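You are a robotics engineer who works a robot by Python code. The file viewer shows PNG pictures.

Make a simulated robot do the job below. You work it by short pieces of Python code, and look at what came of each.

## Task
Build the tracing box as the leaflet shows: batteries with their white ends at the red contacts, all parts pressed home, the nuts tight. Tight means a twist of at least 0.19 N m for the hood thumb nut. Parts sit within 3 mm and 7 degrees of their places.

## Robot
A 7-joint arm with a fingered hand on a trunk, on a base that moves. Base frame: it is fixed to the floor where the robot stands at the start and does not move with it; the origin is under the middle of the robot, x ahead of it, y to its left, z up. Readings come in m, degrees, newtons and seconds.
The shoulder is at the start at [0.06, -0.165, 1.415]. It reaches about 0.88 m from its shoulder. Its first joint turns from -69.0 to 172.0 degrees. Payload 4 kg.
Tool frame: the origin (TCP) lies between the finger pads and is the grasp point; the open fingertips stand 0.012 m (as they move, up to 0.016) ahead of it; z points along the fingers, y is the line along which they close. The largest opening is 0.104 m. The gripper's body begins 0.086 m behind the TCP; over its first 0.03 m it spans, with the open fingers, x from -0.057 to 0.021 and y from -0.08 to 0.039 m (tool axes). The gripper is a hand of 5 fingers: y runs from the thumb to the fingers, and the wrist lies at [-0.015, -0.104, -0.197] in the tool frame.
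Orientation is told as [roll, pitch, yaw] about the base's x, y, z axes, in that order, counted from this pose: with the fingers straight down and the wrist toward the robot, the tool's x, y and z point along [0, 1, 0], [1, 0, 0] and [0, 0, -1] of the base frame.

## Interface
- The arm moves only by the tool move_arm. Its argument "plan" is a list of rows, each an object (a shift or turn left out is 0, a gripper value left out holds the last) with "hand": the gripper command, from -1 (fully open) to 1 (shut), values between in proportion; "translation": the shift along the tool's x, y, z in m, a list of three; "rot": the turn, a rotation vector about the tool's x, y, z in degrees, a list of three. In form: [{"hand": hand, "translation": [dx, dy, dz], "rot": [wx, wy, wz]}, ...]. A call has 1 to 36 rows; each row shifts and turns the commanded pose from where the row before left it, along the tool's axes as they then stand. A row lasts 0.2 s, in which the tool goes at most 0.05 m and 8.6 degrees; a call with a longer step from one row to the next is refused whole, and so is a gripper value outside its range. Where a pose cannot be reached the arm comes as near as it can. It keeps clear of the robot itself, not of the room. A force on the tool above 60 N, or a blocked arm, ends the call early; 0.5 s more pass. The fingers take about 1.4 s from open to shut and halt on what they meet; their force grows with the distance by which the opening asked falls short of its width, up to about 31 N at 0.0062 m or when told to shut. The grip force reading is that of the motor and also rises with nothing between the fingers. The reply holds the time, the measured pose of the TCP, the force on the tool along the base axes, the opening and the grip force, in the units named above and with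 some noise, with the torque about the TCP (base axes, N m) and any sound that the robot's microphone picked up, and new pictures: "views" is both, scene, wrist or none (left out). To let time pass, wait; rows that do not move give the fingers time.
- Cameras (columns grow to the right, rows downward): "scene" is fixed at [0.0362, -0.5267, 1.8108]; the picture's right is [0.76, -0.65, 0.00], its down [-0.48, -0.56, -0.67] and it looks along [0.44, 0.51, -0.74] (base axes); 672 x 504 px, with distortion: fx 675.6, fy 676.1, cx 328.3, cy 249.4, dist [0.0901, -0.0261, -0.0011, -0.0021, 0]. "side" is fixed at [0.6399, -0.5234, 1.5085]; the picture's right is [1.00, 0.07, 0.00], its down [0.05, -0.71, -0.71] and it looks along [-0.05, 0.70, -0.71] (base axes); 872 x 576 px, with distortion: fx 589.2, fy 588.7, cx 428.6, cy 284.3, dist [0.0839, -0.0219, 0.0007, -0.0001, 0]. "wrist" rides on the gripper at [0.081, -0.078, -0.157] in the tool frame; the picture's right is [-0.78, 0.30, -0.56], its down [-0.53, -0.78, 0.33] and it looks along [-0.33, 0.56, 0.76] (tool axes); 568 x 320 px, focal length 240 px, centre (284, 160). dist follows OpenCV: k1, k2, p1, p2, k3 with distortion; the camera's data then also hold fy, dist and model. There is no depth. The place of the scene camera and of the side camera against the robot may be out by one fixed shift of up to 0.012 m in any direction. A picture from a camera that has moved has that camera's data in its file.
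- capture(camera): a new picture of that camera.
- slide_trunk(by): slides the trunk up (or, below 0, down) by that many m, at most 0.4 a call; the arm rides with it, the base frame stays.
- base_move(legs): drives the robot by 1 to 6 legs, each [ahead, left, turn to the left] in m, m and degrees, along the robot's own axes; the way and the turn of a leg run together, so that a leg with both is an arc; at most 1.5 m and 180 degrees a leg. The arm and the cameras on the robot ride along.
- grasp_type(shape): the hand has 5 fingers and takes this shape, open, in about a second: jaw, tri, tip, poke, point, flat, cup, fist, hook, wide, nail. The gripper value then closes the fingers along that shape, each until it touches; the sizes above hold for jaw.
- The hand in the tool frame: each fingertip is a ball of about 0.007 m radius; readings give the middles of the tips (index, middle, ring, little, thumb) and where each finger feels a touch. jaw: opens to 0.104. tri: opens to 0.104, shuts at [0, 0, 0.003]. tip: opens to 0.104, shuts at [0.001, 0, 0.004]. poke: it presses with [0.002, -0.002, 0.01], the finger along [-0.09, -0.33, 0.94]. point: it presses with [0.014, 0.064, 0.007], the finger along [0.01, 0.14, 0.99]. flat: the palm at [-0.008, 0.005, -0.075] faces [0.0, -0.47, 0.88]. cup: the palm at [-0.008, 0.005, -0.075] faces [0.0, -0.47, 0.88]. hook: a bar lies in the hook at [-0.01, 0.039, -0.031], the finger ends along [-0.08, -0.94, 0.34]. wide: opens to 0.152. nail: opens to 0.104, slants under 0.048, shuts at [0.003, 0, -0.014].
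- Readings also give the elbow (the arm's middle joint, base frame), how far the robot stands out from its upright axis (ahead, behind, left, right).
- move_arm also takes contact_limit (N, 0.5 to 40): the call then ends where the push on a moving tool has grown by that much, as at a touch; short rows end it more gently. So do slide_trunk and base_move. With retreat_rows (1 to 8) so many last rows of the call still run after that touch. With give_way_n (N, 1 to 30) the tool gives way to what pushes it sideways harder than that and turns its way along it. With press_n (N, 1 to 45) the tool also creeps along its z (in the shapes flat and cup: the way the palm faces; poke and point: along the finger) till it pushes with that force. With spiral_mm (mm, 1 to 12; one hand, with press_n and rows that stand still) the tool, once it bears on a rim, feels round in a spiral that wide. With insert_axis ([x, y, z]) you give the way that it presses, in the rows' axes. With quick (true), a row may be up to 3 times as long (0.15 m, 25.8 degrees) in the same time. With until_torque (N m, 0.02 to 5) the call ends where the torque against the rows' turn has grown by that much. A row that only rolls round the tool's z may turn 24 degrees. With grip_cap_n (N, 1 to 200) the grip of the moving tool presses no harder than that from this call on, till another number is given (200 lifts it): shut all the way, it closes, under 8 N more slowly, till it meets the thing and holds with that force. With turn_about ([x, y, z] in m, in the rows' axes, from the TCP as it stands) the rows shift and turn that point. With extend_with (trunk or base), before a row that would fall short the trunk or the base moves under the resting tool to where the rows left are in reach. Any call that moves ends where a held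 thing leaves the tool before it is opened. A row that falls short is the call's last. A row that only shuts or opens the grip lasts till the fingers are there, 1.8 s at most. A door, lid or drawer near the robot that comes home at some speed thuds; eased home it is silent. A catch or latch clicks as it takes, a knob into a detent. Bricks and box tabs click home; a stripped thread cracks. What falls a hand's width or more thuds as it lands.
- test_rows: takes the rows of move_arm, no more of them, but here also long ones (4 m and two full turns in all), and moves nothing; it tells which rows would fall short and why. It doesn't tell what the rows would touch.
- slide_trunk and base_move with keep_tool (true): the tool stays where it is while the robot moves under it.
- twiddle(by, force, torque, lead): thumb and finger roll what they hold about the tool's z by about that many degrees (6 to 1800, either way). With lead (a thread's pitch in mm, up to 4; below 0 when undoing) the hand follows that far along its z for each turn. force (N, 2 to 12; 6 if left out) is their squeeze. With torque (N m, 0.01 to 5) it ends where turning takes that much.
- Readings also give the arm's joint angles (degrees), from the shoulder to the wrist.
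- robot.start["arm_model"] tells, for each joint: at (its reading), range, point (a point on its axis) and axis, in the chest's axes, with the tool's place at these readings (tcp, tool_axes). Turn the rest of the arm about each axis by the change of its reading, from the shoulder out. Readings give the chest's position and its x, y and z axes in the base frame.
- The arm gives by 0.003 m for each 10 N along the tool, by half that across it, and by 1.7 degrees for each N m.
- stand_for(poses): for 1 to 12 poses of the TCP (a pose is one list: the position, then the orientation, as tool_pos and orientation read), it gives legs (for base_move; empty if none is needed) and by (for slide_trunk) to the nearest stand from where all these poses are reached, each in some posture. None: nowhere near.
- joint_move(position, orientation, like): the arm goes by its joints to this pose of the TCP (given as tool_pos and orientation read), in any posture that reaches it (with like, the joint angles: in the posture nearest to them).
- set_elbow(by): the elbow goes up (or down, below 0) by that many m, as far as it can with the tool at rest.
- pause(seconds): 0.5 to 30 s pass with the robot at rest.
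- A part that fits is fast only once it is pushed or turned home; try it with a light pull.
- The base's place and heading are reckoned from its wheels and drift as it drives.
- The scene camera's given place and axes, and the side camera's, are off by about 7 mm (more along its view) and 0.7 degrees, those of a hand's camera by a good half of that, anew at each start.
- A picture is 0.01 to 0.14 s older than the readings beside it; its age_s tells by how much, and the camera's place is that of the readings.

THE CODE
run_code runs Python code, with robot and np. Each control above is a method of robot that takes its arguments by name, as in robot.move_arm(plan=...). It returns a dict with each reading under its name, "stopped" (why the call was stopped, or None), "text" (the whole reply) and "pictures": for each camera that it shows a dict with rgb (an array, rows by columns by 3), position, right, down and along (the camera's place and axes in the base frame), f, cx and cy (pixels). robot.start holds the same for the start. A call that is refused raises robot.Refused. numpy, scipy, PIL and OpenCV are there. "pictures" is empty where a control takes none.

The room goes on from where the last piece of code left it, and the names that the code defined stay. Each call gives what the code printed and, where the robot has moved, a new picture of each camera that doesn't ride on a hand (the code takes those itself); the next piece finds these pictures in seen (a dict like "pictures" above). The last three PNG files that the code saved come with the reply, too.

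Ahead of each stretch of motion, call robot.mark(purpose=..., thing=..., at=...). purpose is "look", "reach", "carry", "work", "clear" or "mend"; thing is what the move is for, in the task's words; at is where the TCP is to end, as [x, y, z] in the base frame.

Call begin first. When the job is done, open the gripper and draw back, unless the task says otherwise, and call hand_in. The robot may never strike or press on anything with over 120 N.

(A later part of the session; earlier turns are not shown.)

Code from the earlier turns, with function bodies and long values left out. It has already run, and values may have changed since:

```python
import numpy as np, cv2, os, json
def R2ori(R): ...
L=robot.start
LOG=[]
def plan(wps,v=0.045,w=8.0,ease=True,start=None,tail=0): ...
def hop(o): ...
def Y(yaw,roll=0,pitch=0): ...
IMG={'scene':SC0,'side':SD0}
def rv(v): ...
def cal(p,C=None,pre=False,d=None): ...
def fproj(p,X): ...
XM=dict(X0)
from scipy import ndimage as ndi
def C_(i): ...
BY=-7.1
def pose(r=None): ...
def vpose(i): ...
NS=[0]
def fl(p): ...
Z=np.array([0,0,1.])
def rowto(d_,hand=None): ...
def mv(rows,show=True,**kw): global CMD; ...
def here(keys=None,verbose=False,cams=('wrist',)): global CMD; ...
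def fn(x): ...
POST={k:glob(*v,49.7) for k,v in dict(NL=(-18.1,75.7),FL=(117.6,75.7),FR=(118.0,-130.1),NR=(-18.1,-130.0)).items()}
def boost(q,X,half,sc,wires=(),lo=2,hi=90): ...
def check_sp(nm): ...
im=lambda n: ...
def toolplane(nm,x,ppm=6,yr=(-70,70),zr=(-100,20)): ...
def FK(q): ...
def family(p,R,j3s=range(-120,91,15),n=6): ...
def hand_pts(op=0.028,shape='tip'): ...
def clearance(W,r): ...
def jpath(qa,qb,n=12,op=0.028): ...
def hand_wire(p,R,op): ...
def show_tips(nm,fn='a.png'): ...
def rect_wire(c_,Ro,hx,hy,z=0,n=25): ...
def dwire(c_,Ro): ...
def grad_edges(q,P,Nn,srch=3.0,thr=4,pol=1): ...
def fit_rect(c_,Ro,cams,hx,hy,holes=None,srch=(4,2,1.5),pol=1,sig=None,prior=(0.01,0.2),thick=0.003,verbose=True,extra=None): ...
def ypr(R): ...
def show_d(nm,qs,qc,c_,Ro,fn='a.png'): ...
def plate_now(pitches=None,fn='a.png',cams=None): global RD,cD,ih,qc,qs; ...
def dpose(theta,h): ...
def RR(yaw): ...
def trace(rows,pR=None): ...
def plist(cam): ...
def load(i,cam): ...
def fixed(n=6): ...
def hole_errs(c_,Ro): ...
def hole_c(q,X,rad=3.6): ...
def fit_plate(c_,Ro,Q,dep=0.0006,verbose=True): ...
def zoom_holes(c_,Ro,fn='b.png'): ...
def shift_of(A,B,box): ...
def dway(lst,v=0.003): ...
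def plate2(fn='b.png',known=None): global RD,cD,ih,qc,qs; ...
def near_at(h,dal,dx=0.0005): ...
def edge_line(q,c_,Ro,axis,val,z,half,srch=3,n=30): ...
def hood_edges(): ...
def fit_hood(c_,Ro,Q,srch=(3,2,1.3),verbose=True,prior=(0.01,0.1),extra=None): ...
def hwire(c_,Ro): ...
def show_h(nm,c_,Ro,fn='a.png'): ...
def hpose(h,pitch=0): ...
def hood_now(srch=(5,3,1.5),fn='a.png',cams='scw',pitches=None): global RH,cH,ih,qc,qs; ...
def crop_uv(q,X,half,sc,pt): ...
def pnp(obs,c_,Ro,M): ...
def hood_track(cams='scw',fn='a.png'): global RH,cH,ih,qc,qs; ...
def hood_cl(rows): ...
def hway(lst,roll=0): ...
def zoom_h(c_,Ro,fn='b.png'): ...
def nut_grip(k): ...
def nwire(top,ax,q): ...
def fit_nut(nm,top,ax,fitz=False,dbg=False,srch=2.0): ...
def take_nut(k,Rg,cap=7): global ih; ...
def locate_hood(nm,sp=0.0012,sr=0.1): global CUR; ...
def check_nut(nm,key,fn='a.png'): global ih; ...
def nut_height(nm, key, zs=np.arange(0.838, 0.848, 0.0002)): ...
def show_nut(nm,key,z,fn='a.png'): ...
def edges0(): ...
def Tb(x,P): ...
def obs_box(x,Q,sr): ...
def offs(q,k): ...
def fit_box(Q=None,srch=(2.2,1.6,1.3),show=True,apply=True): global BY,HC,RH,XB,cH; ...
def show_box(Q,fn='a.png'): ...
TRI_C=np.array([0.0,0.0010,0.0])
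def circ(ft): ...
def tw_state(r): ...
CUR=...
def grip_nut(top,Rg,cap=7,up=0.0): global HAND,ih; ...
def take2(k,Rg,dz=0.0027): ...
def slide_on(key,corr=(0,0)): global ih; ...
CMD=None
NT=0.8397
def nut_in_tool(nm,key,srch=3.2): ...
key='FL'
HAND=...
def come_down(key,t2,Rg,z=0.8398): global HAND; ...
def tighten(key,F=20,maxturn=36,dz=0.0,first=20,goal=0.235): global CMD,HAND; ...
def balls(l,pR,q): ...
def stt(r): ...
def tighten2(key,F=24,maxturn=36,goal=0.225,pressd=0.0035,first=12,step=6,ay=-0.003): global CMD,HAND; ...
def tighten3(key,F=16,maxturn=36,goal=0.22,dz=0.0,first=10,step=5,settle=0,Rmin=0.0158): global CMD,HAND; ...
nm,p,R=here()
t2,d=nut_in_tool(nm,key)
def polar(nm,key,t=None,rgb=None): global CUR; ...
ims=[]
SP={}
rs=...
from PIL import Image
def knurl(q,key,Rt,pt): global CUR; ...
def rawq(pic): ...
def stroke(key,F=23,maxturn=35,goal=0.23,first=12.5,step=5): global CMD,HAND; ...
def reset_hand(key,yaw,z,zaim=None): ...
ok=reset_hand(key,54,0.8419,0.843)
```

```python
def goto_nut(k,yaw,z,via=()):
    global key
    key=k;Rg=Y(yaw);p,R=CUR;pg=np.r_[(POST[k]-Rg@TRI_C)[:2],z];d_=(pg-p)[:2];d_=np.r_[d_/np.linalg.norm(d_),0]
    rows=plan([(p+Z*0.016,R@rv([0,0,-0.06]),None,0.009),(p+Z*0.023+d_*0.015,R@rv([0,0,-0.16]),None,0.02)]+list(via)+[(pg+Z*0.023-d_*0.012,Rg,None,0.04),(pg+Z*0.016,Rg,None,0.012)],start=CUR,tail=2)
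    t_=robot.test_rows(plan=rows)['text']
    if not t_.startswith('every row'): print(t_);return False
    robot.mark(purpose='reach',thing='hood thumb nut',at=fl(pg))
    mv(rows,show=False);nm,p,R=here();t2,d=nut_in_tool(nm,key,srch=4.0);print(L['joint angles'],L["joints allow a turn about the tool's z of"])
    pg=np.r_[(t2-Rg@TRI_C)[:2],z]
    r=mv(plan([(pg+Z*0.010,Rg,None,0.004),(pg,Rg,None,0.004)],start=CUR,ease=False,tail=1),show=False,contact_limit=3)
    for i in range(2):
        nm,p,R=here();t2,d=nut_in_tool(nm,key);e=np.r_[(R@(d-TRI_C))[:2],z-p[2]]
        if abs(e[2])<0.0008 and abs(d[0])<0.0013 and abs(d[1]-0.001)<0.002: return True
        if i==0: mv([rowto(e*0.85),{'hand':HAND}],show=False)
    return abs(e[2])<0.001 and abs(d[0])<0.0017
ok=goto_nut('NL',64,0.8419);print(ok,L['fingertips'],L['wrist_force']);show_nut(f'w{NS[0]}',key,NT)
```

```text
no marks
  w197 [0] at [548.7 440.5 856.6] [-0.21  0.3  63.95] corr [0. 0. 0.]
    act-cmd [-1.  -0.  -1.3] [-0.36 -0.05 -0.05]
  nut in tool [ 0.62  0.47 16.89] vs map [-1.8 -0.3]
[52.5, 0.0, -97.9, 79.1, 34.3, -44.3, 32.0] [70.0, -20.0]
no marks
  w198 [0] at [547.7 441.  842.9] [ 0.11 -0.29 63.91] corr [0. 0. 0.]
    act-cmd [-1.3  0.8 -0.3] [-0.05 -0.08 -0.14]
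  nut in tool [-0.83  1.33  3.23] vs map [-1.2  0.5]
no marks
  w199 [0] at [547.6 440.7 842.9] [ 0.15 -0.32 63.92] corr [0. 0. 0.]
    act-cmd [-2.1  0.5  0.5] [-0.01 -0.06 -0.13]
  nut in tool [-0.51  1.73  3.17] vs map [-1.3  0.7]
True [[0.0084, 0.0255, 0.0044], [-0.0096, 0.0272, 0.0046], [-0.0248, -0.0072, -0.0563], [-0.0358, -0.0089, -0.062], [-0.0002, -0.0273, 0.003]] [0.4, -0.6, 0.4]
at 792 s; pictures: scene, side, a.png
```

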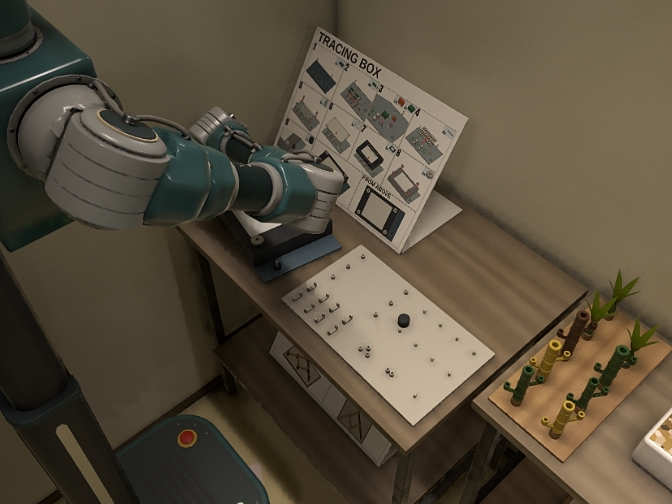

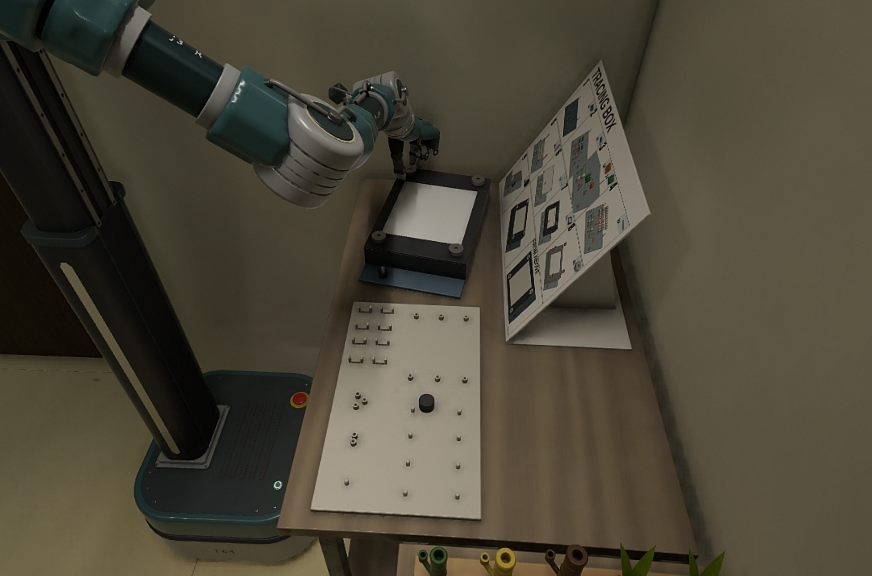

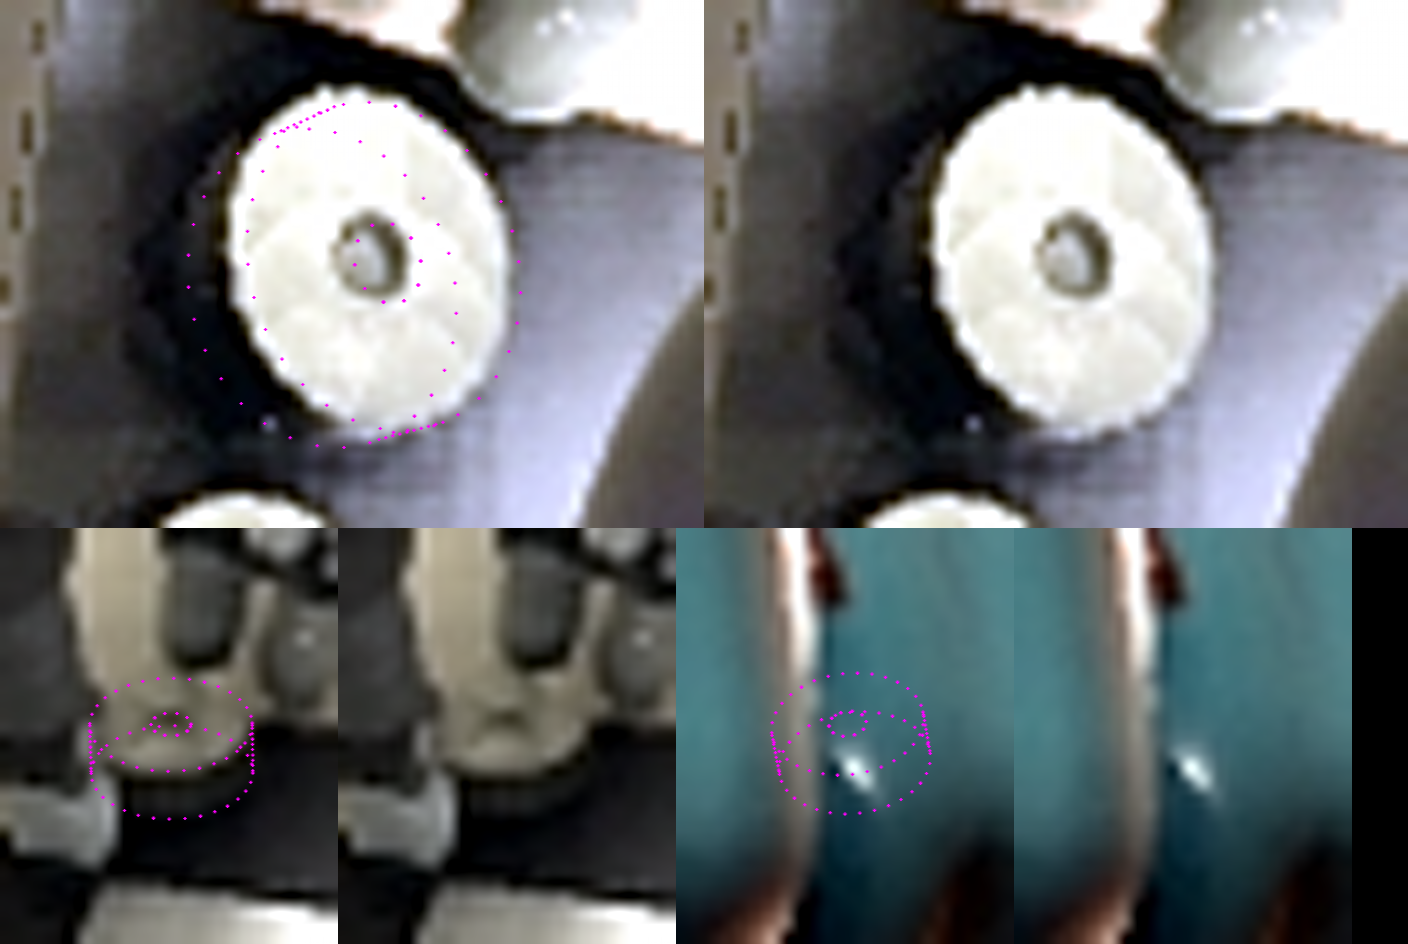

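```python
mv([rowto(-Z*0.0010),{'hand':HAND}],show=False);nm,p,R=here();t2,d=nut_in_tool(nm,key)
if 0.8410<p[2]<0.8426 and abs(d[0])<0.0017: out=stroke(key,F=22,maxturn=35)
```

```text
no marks
  w200 [0] at [547.1 440.1 841.1] [ 0.13 -0.3  63.93] corr [0. 0. 0.]
    act-cmd [-2.6 -0.1 -0.3] [-0.04 -0.06 -0.12]
  nut in tool [-0.71  2.11  1.36] vs map [-1.5  0.3]
knurl before (15.0, 13.1)
794.1 839.9    yaw 63.9 T 0.017 F [ 1.   1.2 -0.4] grip 5.0 c [-0.8  1.8 17.9] idx [ 7.5 17.6  3.7] mid [-8.7 17.8  3.4] th [ -0.9 -16.5   2.6] touch [0, 1, 4]  
795.6 839.9    yaw 63.9 T 0.008 F [ 2.5 -1.5 -0.1] grip 16.6 c [-1.5  1.5 16.9] idx [ 8.9 14.8  4.1] mid [-9.3 16.5  3.3] th [  0.6 -15.6   3. ] touch [0, 1, 4]  
797.0 840.6 (14.0, 12.9)   yaw 51.5 T 0.090 F [ 1.9 -1.5 -0.7] grip 22.2 c [-2.3  2.2 16.5] idx [ 9.4 13.7  3.5] mid [-9.  17.2  3.8] th [ -2.9 -14.7   2.4] touch [0, 1, 4]  
797.9 840.6 (1.7, 9.8)   yaw 46.9 T 0.147 F [ 3.2 -1.5 -1. ] grip 22.0 c [-2.6  2.1 16.4] idx [ 9.9 12.7  3.2] mid [-9.  17.2  3.8] th [ -2.9 -14.7   2.4] touch [0, 1, 4]  
798.7 840.5 (9.4, 7.7)   yaw 41.8 T 0.162 F [ 2.1 -1.9  0.8] grip 21.9 c [-2.8  1.8 16.4] idx [ 8.5 13.7  3.7] mid [-10.1  16.5   4. ] th [ -1.3 -15.    2.1] touch [0, 1, 4]  
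799.5 840.5 (13.1, 8.8)   yaw 36.8 T 0.202 F [ 3.2 -2.9  0.8] grip 21.8 c [-2.8  1.8 16.4] idx [ 8.5 13.7  3.7] mid [-10.1  16.5   4. ] th [ -1.3 -15.    2.1] touch [0, 1, 4]  
800.3 839.9 (2.3, 8.8)   yaw 31.8 T 0.177 F [ 1.8 -3.5 -0.4] grip 21.7 c [-2.8  1.8 16.4] idx [ 8.5 13.7  3.7] mid [-10.1  16.5   4. ] th [ -1.3 -15.    2.1] touch [0, 1, 4]  
801.0 840.1 (4.1, 12.8)   yaw 29.1 T 0.188 F [ 1.9 -2.5  0.1] grip 22.3 c [-4.1  0.9 17.4] idx [ 7.6 13.8  3.7] mid [-9.3 17.5  4.4] th [ -0.9 -16.6   2.2] touch [0, 1, 4]  
802.5 None 0.0385 [0.2, -0.2, -0.2] [0.5482, 0.4421, 0.8414] []
no marks
  w201 [0] at [547.8 442.5 841.4] [ 0.16 -0.02 28.71] corr [0. 0. 0.]
    cmd reset
  box [-8.05 -0.78] -3.12 change [ 0.08 -0.04] 0.07
  nut in tool [-1.38  1.02  1.72] vs map [-0.8  0.5]
knurl after (3.5, 14.7)
at 802 s; pictures: scene, side, a.png
```

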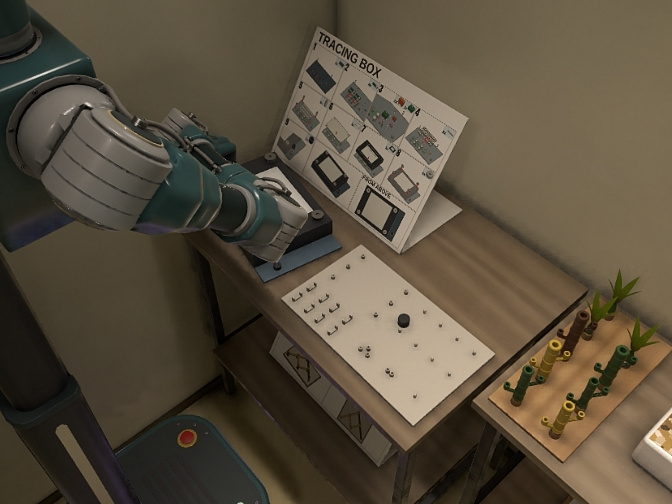

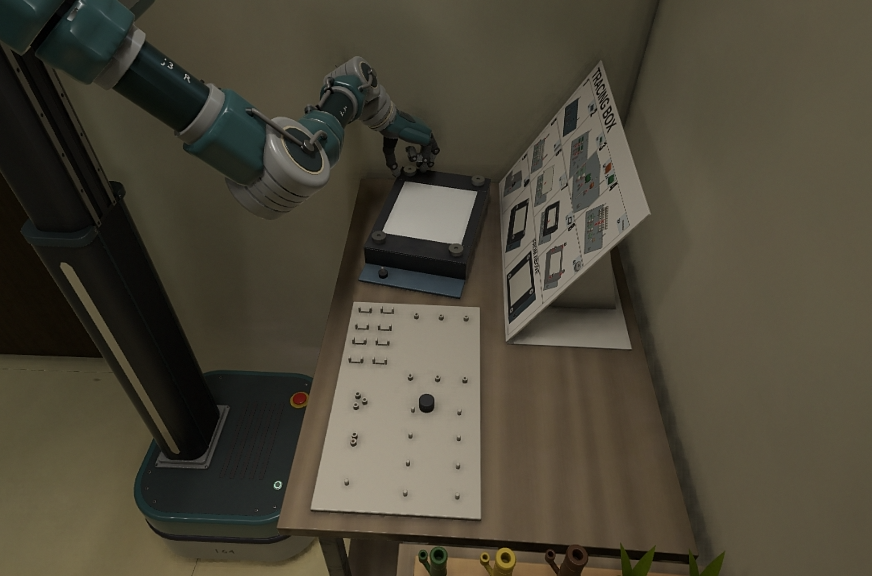

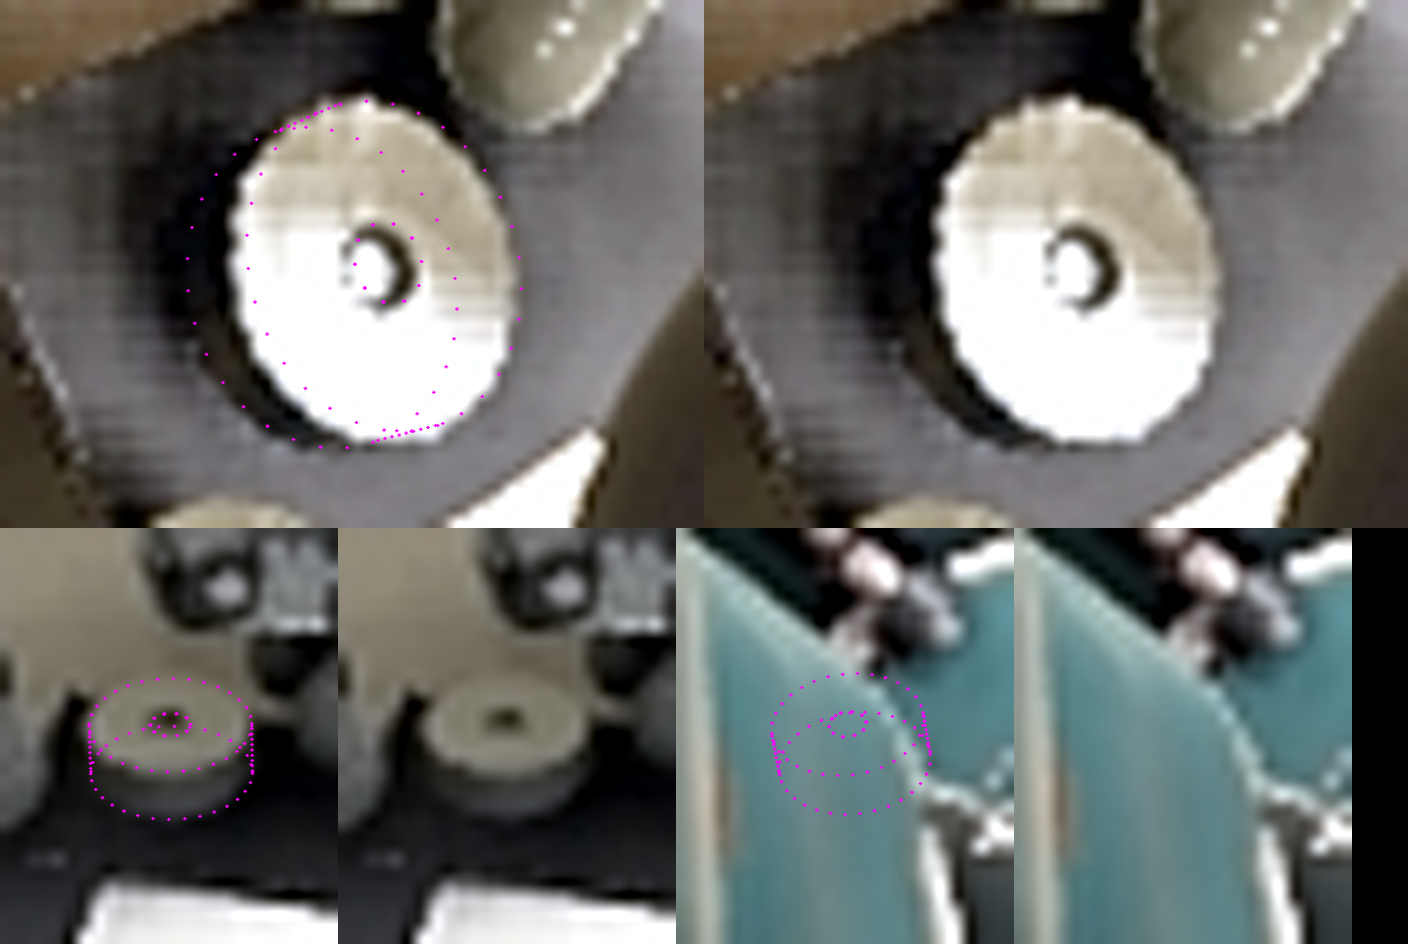

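```python
ok=reset_hand(key,65,0.8412,0.8415);print(ok)
if ok: out=stroke(key,F=23,maxturn=37,first=17,goal=0.235)
```

```text
nut in tool [-1.38  1.02  1.72] vs map [-0.8  0.5]
no marks
  w202 [0] at [548.1 441.2 840.9] [-0.22 -0.13 65.09] corr [0. 0. 0.]
    act-cmd [-0.8  0.4 -0.6] [ 0.03 -0.25  0.09]
  nut in tool [-0.45  0.85  1.23] vs map [-1.2  0.5]
True
knurl before (3.4, 11.5)
806.4 840.0    yaw 65.1 T 0.020 F [ 0.5 -0.   0.1] grip 3.9 c [-0.5  0.9 18. ] idx [ 9.6 15.9  3. ] mid [-9.1 16.8  3.3] th [  0.2 -17.5   3. ] touch [0, 1, 4]  
807.5 840.2    yaw 65.1 T -0.082 F [ 2.3 -1.7 -0.3] grip 23.2 c [ 0.   0.6 16. ] idx [ 8.5 14.2  3. ] mid [-8.3 14.3  2.3] th [  1.3 -15.7   3.3] touch [0, 1, 4]  
809.4 840.5 (3.8, 7.2)   yaw 48.5 T 0.153 F [ 3.5 -2.4  0.7] grip 23.0 c [-2.4  0.9 16.8] idx [ 9.4 12.9  2.8] mid [-8.6 16.5  3.6] th [ -4.1 -16.3   2.3] touch [0, 1, 4]  
810.3 842.1 (8.0, 6.3)   yaw 43.5 T 0.174 F [ 2.1 -2.3 -0.4] grip 22.9 c [-1.8  0.2 16.3] idx [ 9.8 11.7  2.3] mid [-7.5 15.5  3.9] th [ -4.1 -16.3   2.3] touch [0, 1, 4]  
811.0 841.9 (0.5, 7.4)   yaw 38.6 T 0.216 F [-1.2 -2.1 -0.3] grip 23.1 c [-2.6  1.  16.4] idx [ 9.8 11.7  2.3] mid [-10.3  15.4   3. ] th [ -1.7 -15.8   2.8] touch [0, 1, 4]  
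812.2 841.7 (4.8, 7.5)   yaw 33.6 T 0.247 F [ 0.6  1.5 -0.4] grip 22.8 c [-1.9  1.1 16.5] idx [ 9.4 13.2  2.9] mid [-10.3  15.4   3. ] th [ -1.7 -15.8   2.8] touch [0, 1, 4]  
813.1 840.7 (7.6, 4.2)   yaw 28.6 T 0.026 F [3.4 6.9 0.1] grip 22.5 c [-3.4  0.1 15.5] idx [ 8.1 10.5  2.8] mid [-9.3 14.4  3.1] th [12.2  3.3 -3.7] touch [1]  
815.5 None 0.0373 [-0.6, -0.4, -0.7] [0.5478, 0.4445, 0.8402] []
no marks
  w203 [0] at [547.8 445.6 841.6] [ 0.16 -0.25 28.02] corr [0. 0. 0.]
    cmd reset
  box [-9.11 -1.25] -2.64 change [-1.06 -0.46] 0.47
  nut in tool [-4.4  -3.07  1.88] vs map [-1.  -0.1]
knurl after (4.4, 14.2)
at 816 s; pictures: scene, side, a.png
```

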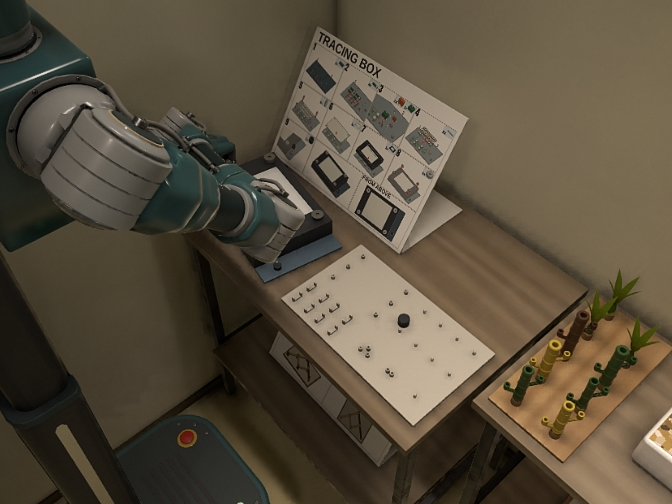

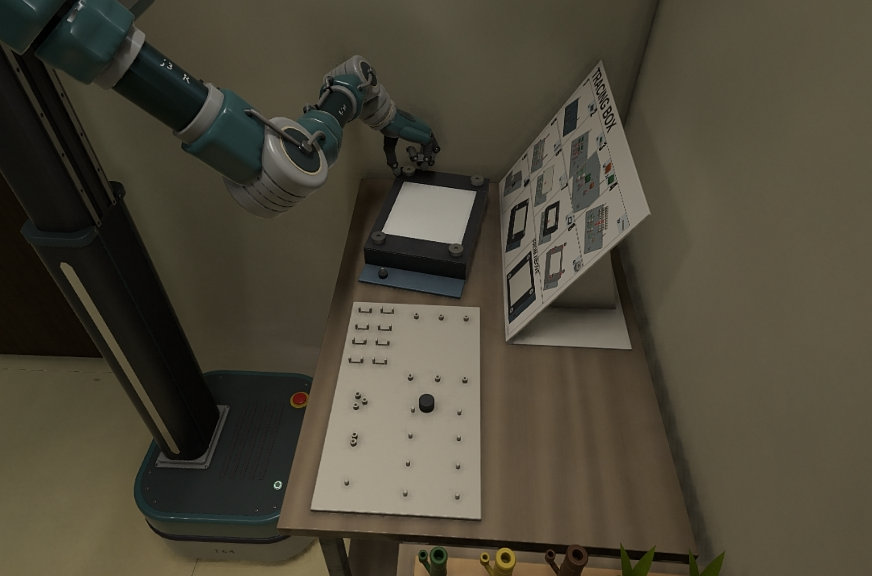

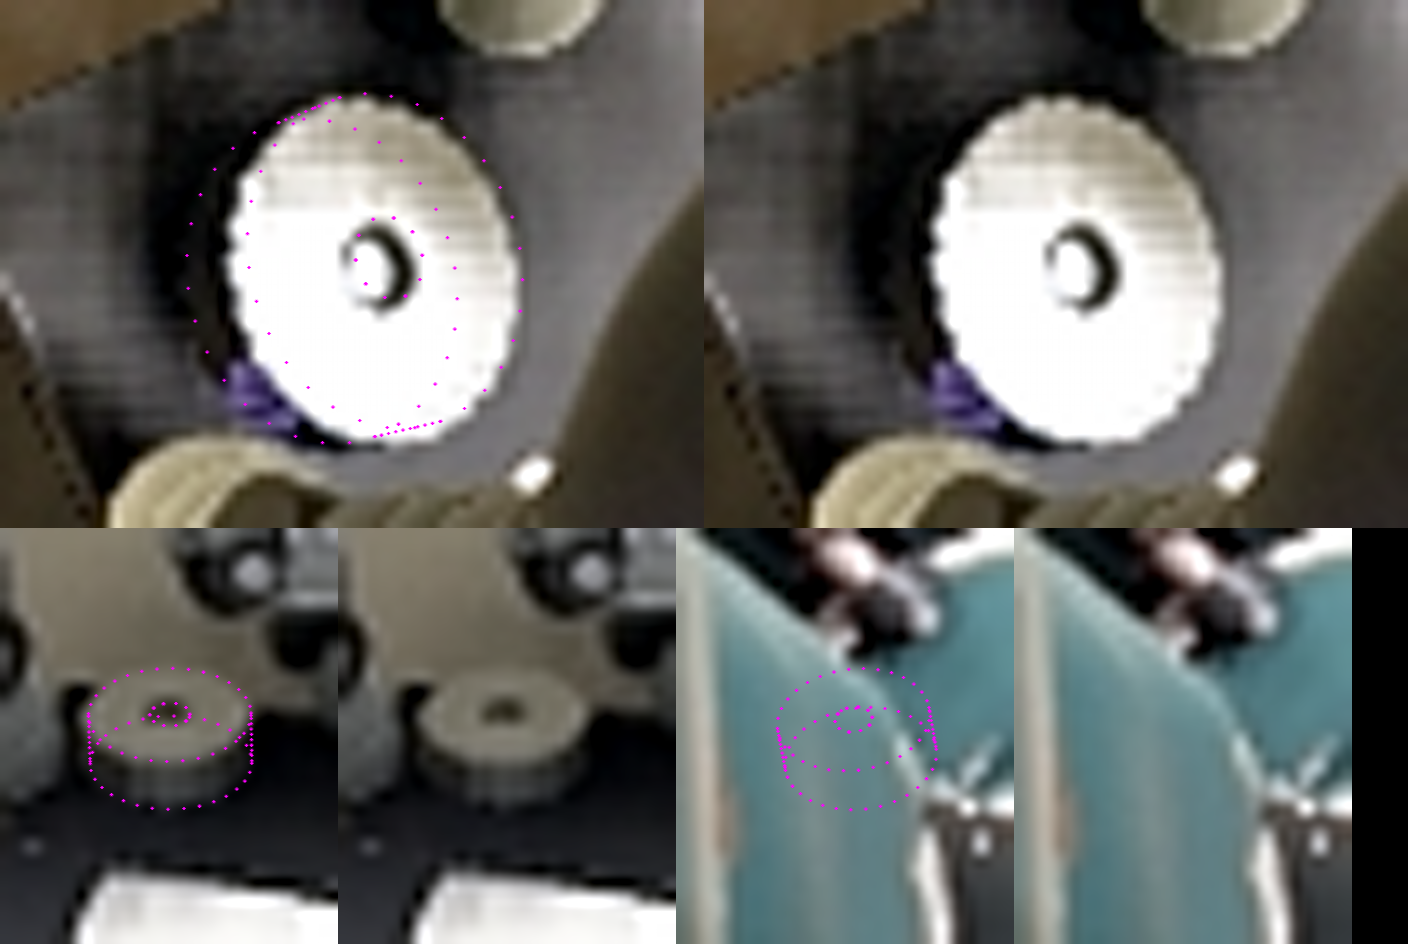

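```python
import inspect
Q=fit_box()
print({k:np.round(v*1000,1) for k,v in POST.items()},XM['shaft'],BY)
qs,qc=Q
from PIL import Image
Image.fromarray(np.clip(qs['rgb'],0,255).astype(np.uint8)).resize((1308,864),Image.LANCZOS).save('a.png')
Image.fromarray(np.clip(qc['rgb'],0,255).astype(np.uint8)).resize((1344,1008),Image.LANCZOS).save('b.png')
```

```text
  box [-9.11 -1.25] -2.64 change [-0. -0.] 0.01
{'si.topy-1': (13, 0.15), 'si.topx-1': (16, -0.22), 'si.topy+1': (16, 0.02), 'si.winy-1': (21, -0.1), 'si.winx-1': (23, 0.15), 'si.winy+1': (3, -0.66), 'si.winx+1': (18, 0.4), 'si.boty-1': (21, -0.35), 'si.botx+1': (5, -0.28), 'si.brdy-1': (24, 0.11), 'si.brsx-1': (11, 0.18), 'si.brsx+1': (12, 0.17), 'sc.topy-1': (12, 0.4), 'sc.topx-1': (2, -0.48), 'sc.topy+1': (9, -0.04), 'sc.topx+1': (19, 0.15), 'sc.winy-1': (6, 0.21), 'sc.winx-1': (2, -0.16), 'sc.winy+1': (9, -0.41), 'sc.winx+1': (24, -0.1), 'sc.boty-1': (22, -0.22), 'sc.botx-1': (0, -1.22), 'sc.brdy-1': (24, 0.05), 'sc.brsx-1': (12, 0.18), 'sc.brsx+1': (6, -0.2)}
{'NL': array([548.1, 440.4, 838. ]), 'FL': array([681.9, 417.5, 838. ]), 'FR': array([647.5, 214.6, 838. ]), 'NR': array([513.3, 237.7, 838. ])} [0.5244 0.1924 0.8054] -9.73944295440886
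at 816 s; pictures: a.png, b.png
```

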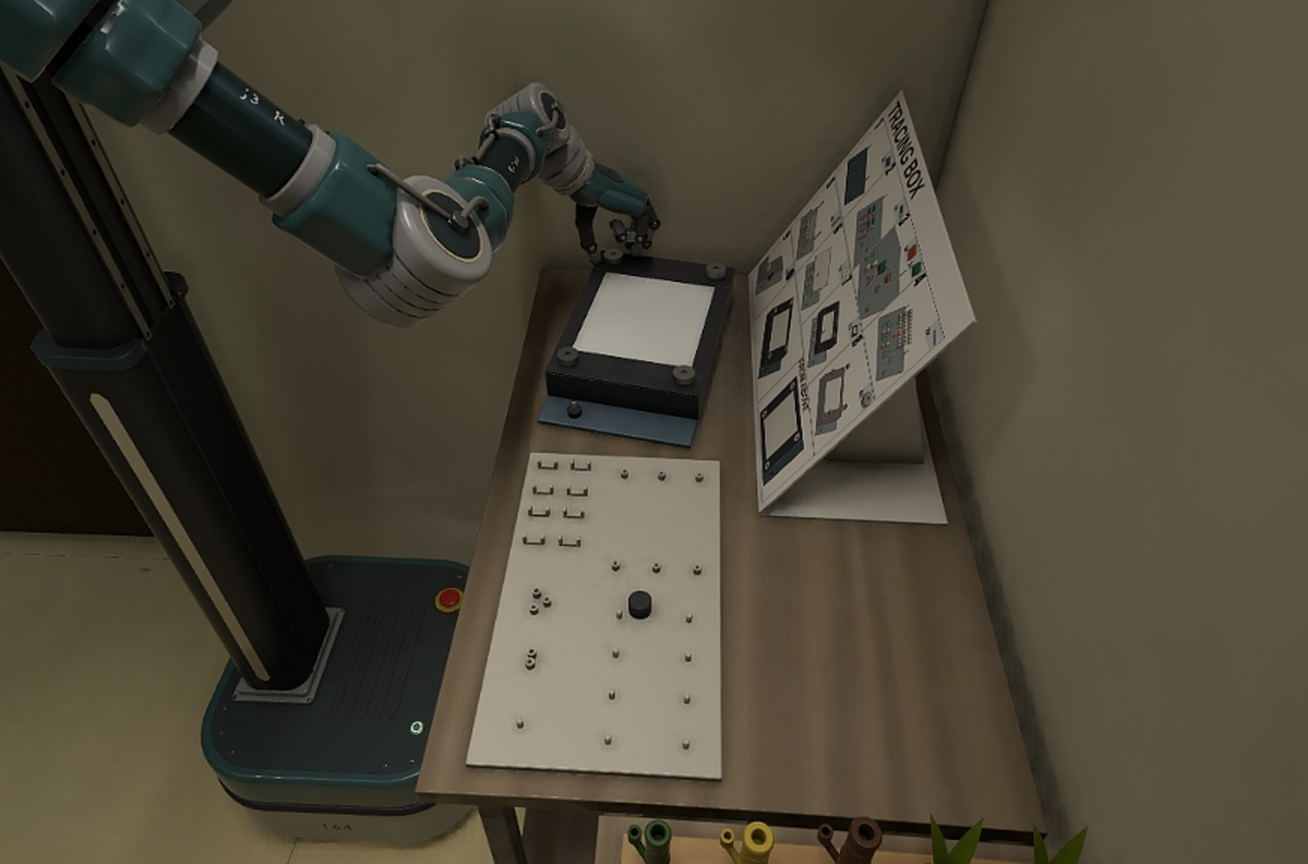

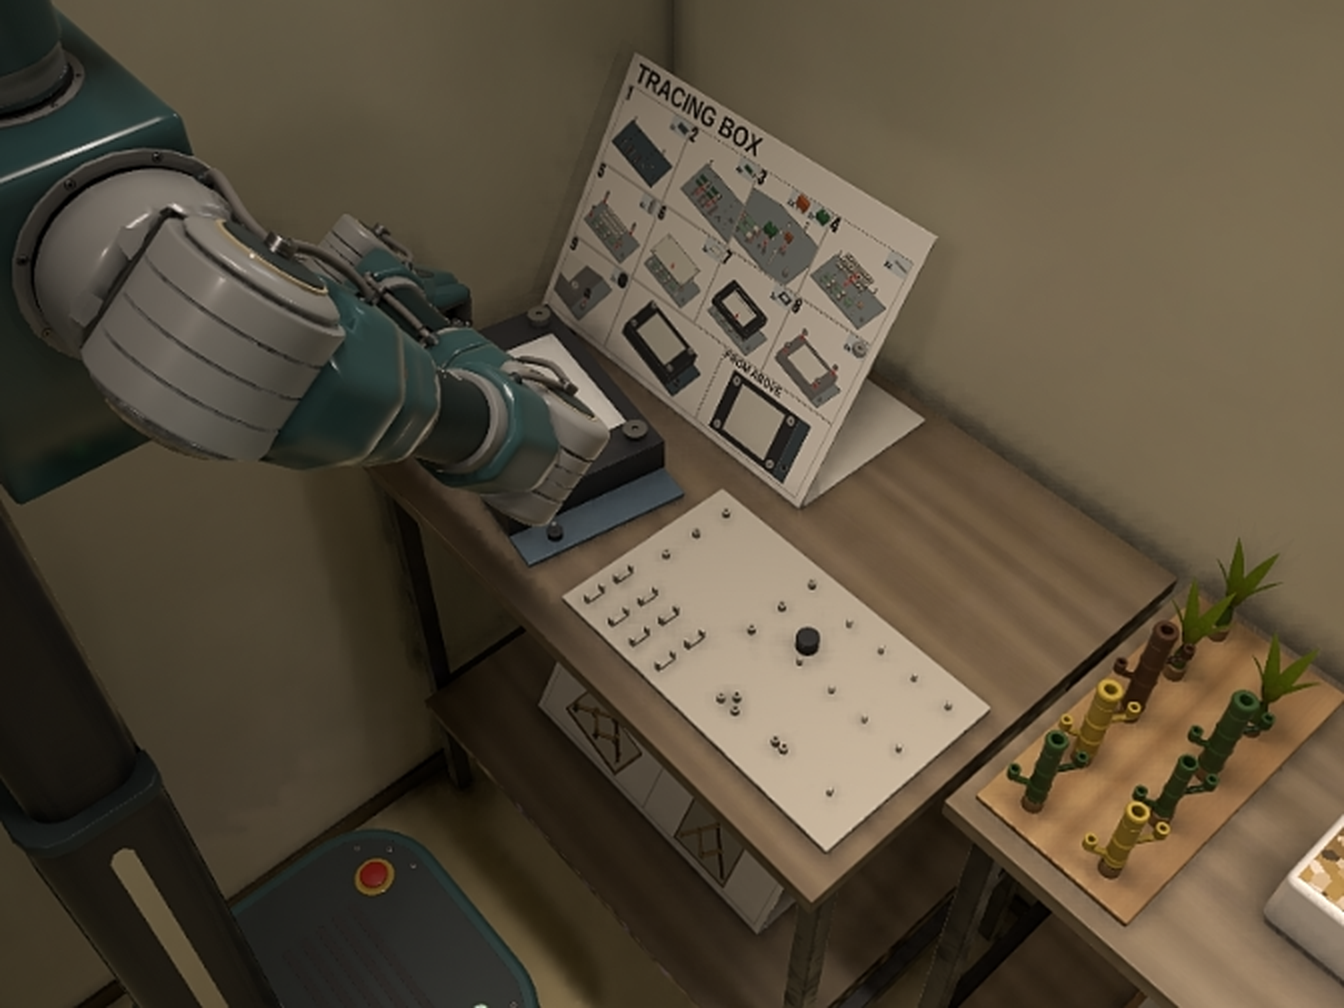

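```python
print(np.round(CUR[0]*1000,1),R2ori(CUR[1]),HAND)
ok=goto_nut('NR',32,0.8410)
print(ok,L['tool_pos'],L['wrist_force'],L.get('touch'))
show_nut(f'w{NS[0]}',key,NT)
```

```text
[547.8 445.6 841.6] [ 0.1569 -0.2508 28.0219] 0.26923076923076916
no marks
  w204 [0] at [511.6 235.  856.2] [-0.05 -0.18 32.41] corr [0. 0. 0.]
    act-cmd [-0.9 -2.2 -0.8] [ 0.05 -0.18  0.41]
  nut in tool [ 2.25  2.91 16.52] vs map [-0.5  0.8]
[37.9, 31.4, -91.0, 112.9, 4.6, -62.7, 63.4] [100.0, -60.0]
no marks
  w205 [0] at [512.4 237.4 841.1] [-0.06  0.4  31.81] corr [0. 0. 0.]
    act-cmd [-0.5 -2.6 -0.7] [-0.22  0.13  0.21]
  nut in tool [0.12 1.52 1.4 ] vs map [0.3 0.7]
True [0.5125, 0.237, 0.8411] [-0.9, 0.3, 0.1] None
at 820 s; pictures: scene, side, a.png
```

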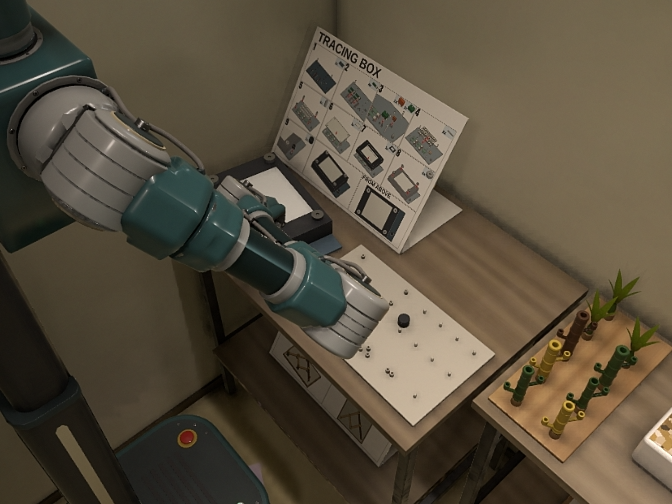

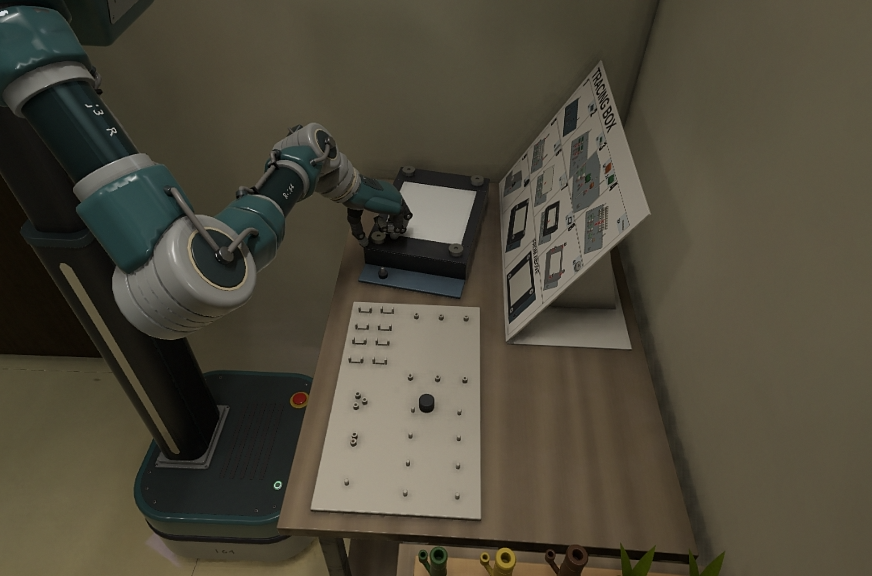

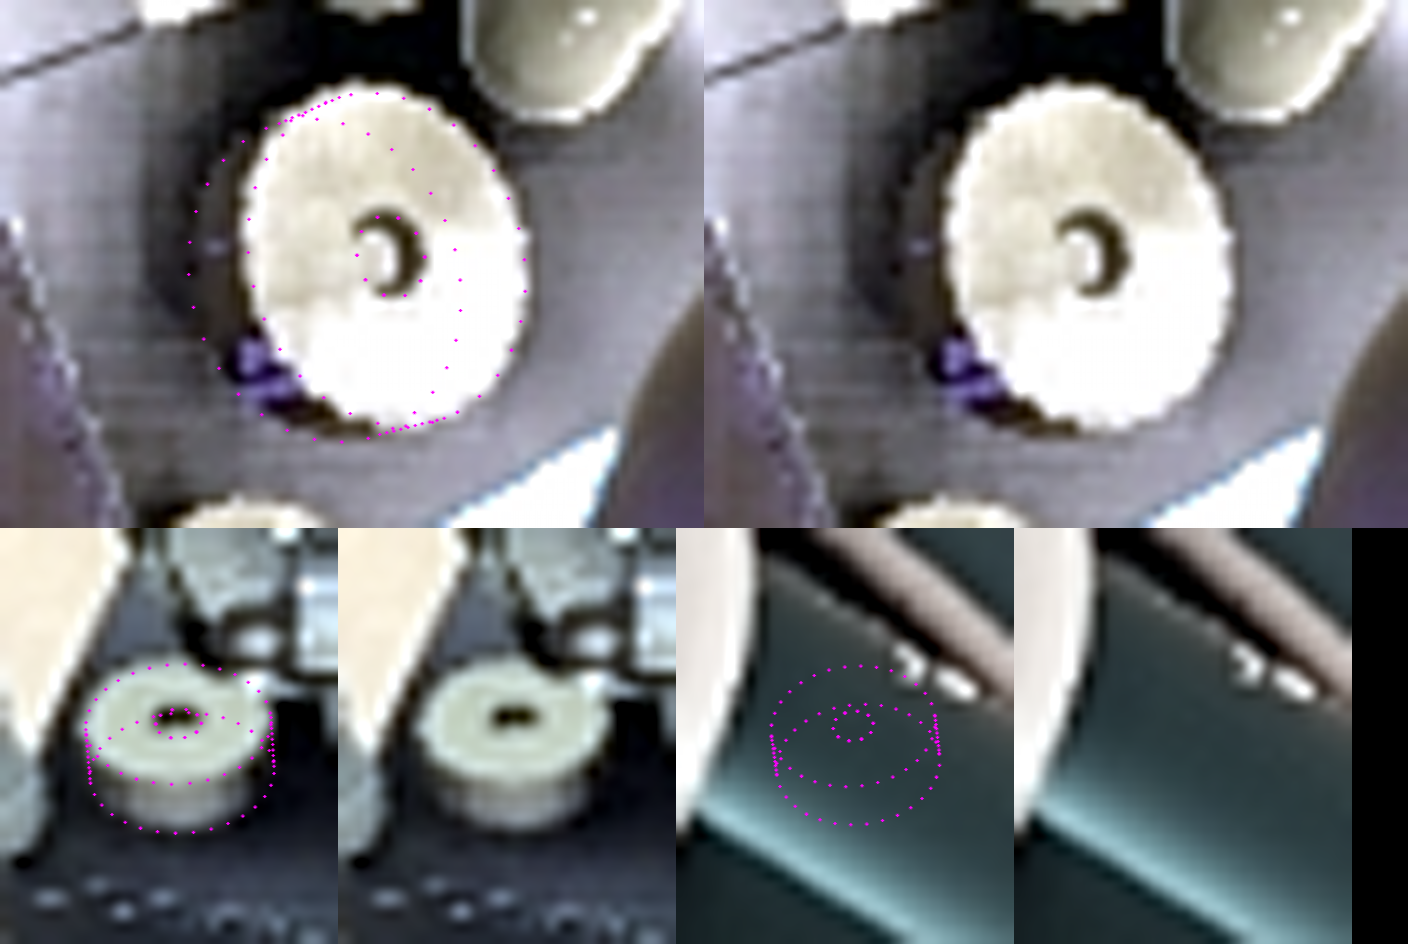

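```python
out=stroke('NR',F=23,maxturn=75,first=20,step=7.5,goal=0.22)
```

```text
knurl before (8.8, 9.7)
821.6 840.9    yaw 31.8 T -0.009 F [ 0.8 -1.7  0.1] grip 6.7 c [-0.7  1.2 17.7] idx [ 9.2 15.8  3.9] mid [-7.  17.7  3.6] th [ -0.3 -16.9   3.3] touch [0, 1, 4]  
822.4 840.7    yaw 31.9 T 0.012 F [-0.3 -2.  -0.3] grip 23.3 c [-0.6  1.1 16.8] idx [ 9.2 14.8  3. ] mid [-8.5 16.   3.9] th [ -0.1 -16.1   2.9] touch [0, 1, 4]  
824.2 840.0 (7.1, 6.3)   yaw 11.8 T 0.023 F [-2.2 -1.5  0.3] grip 22.7 c [-0.6  1.1 16.8] idx [ 9.2 14.8  3. ] mid [-8.5 16.   3.9] th [ -1.4 -16.1   2.6] touch [0, 1, 4]  
825.0 840.1 (1.8, 6.4)   yaw 4.2 T 0.015 F [-3.3 -2.2  0.9] grip 23.2 c [-0.3  1.2 17. ] idx [ 9.1 15.3  4.5] mid [-8.5 16.   3.9] th [ -0.6 -16.2   3.1] touch [0, 1, 4]  
825.8 840.1 (9.8, 7.3)   yaw -3.2 T 0.032 F [-2.6 -2.1  0. ] grip 23.1 c [ 0.7  1.4 17.3] idx [10.5 15.6  3.4] mid [-8.5 16.   3.9] th [ -0.6 -16.2   3.1] touch [0, 1, 4]  
826.8 840.4 (9.9, 9.3)   yaw -10.7 T 0.051 F [-0.7 -0.8  2.1] grip 23.1 c [-0.3  1.1 16.8] idx [ 8.  15.7  4.2] mid [-10.3  14.6   3.4] th [  2.  -16.    3.2] touch [0, 1, 4]  
827.7 840.4 (0.7, 9.3)   yaw -18.2 T 0.011 F [-2.4  1.9 -0.5] grip 23.4 c [-0.5  0.9 17.1] idx [ 6.8 16.4  4.3] mid [-9.7 15.4  4.3] th [  1.3 -16.5   3.7] touch [0, 1, 4]  
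828.5 840.9 (5.7, 9.2)   yaw -25.5 T 0.010 F [-0.1 -0.4  0.5] grip 22.8 c [-0.4  0.9 16.9] idx [ 8.1 15.5  4.5] mid [-8.7 15.6  3.5] th [  0.  -16.4   2.8] touch [0, 1, 4]  
830.0 841.0 (13.1, 7.4)   yaw -33.2 T -0.015 F [2.5 0.  2.8] grip 23.3 c [-1.   2.1 16.2] idx [ 8.1 15.5  4.5] mid [-9.5 15.9  3.4] th [ -1.5 -14.5   3.1] touch [0, 1, 4]  
830.9 841.8 (2.6, 8.2)   yaw -40.4 T 0.018 F [ 0.8  0.2 -0.6] grip 22.9 c [-1.   2.1 16.2] idx [ 8.1 15.5  4.5] mid [-9.5 15.9  3.4] th [ -1.5 -14.5   3.1] touch [0, 1, 4]  
831.4 841.9 (3.4, 7.3)   yaw -43.0 T 0.051 F [ 0.5 -2.1  1.4] grip 22.9 c [-1.   1.9 16.4] idx [ 8.1 15.5  4.5] mid [-9.5 15.9  3.4] th [ -2.2 -14.8   2.8] touch [0, 1, 4]  
833.6 None 0.0366 [-0.2, 0.1, -0.1] [0.5136, 0.2369, 0.8416] []
no marks
  w206 [0] at [514.  237.4 841.6] [ -0.14   0.01 -43.08] corr [0. 0. 0.]
    cmd reset
  box [-9.03 -1.19] -2.73 change [0.08 0.05] -0.09
  nut in tool [-0.31  0.44  1.86] vs map [ 0.8 -1. ]
knurl after (4.9, 7.3)
at 834 s; pictures: scene, side, a.png
```

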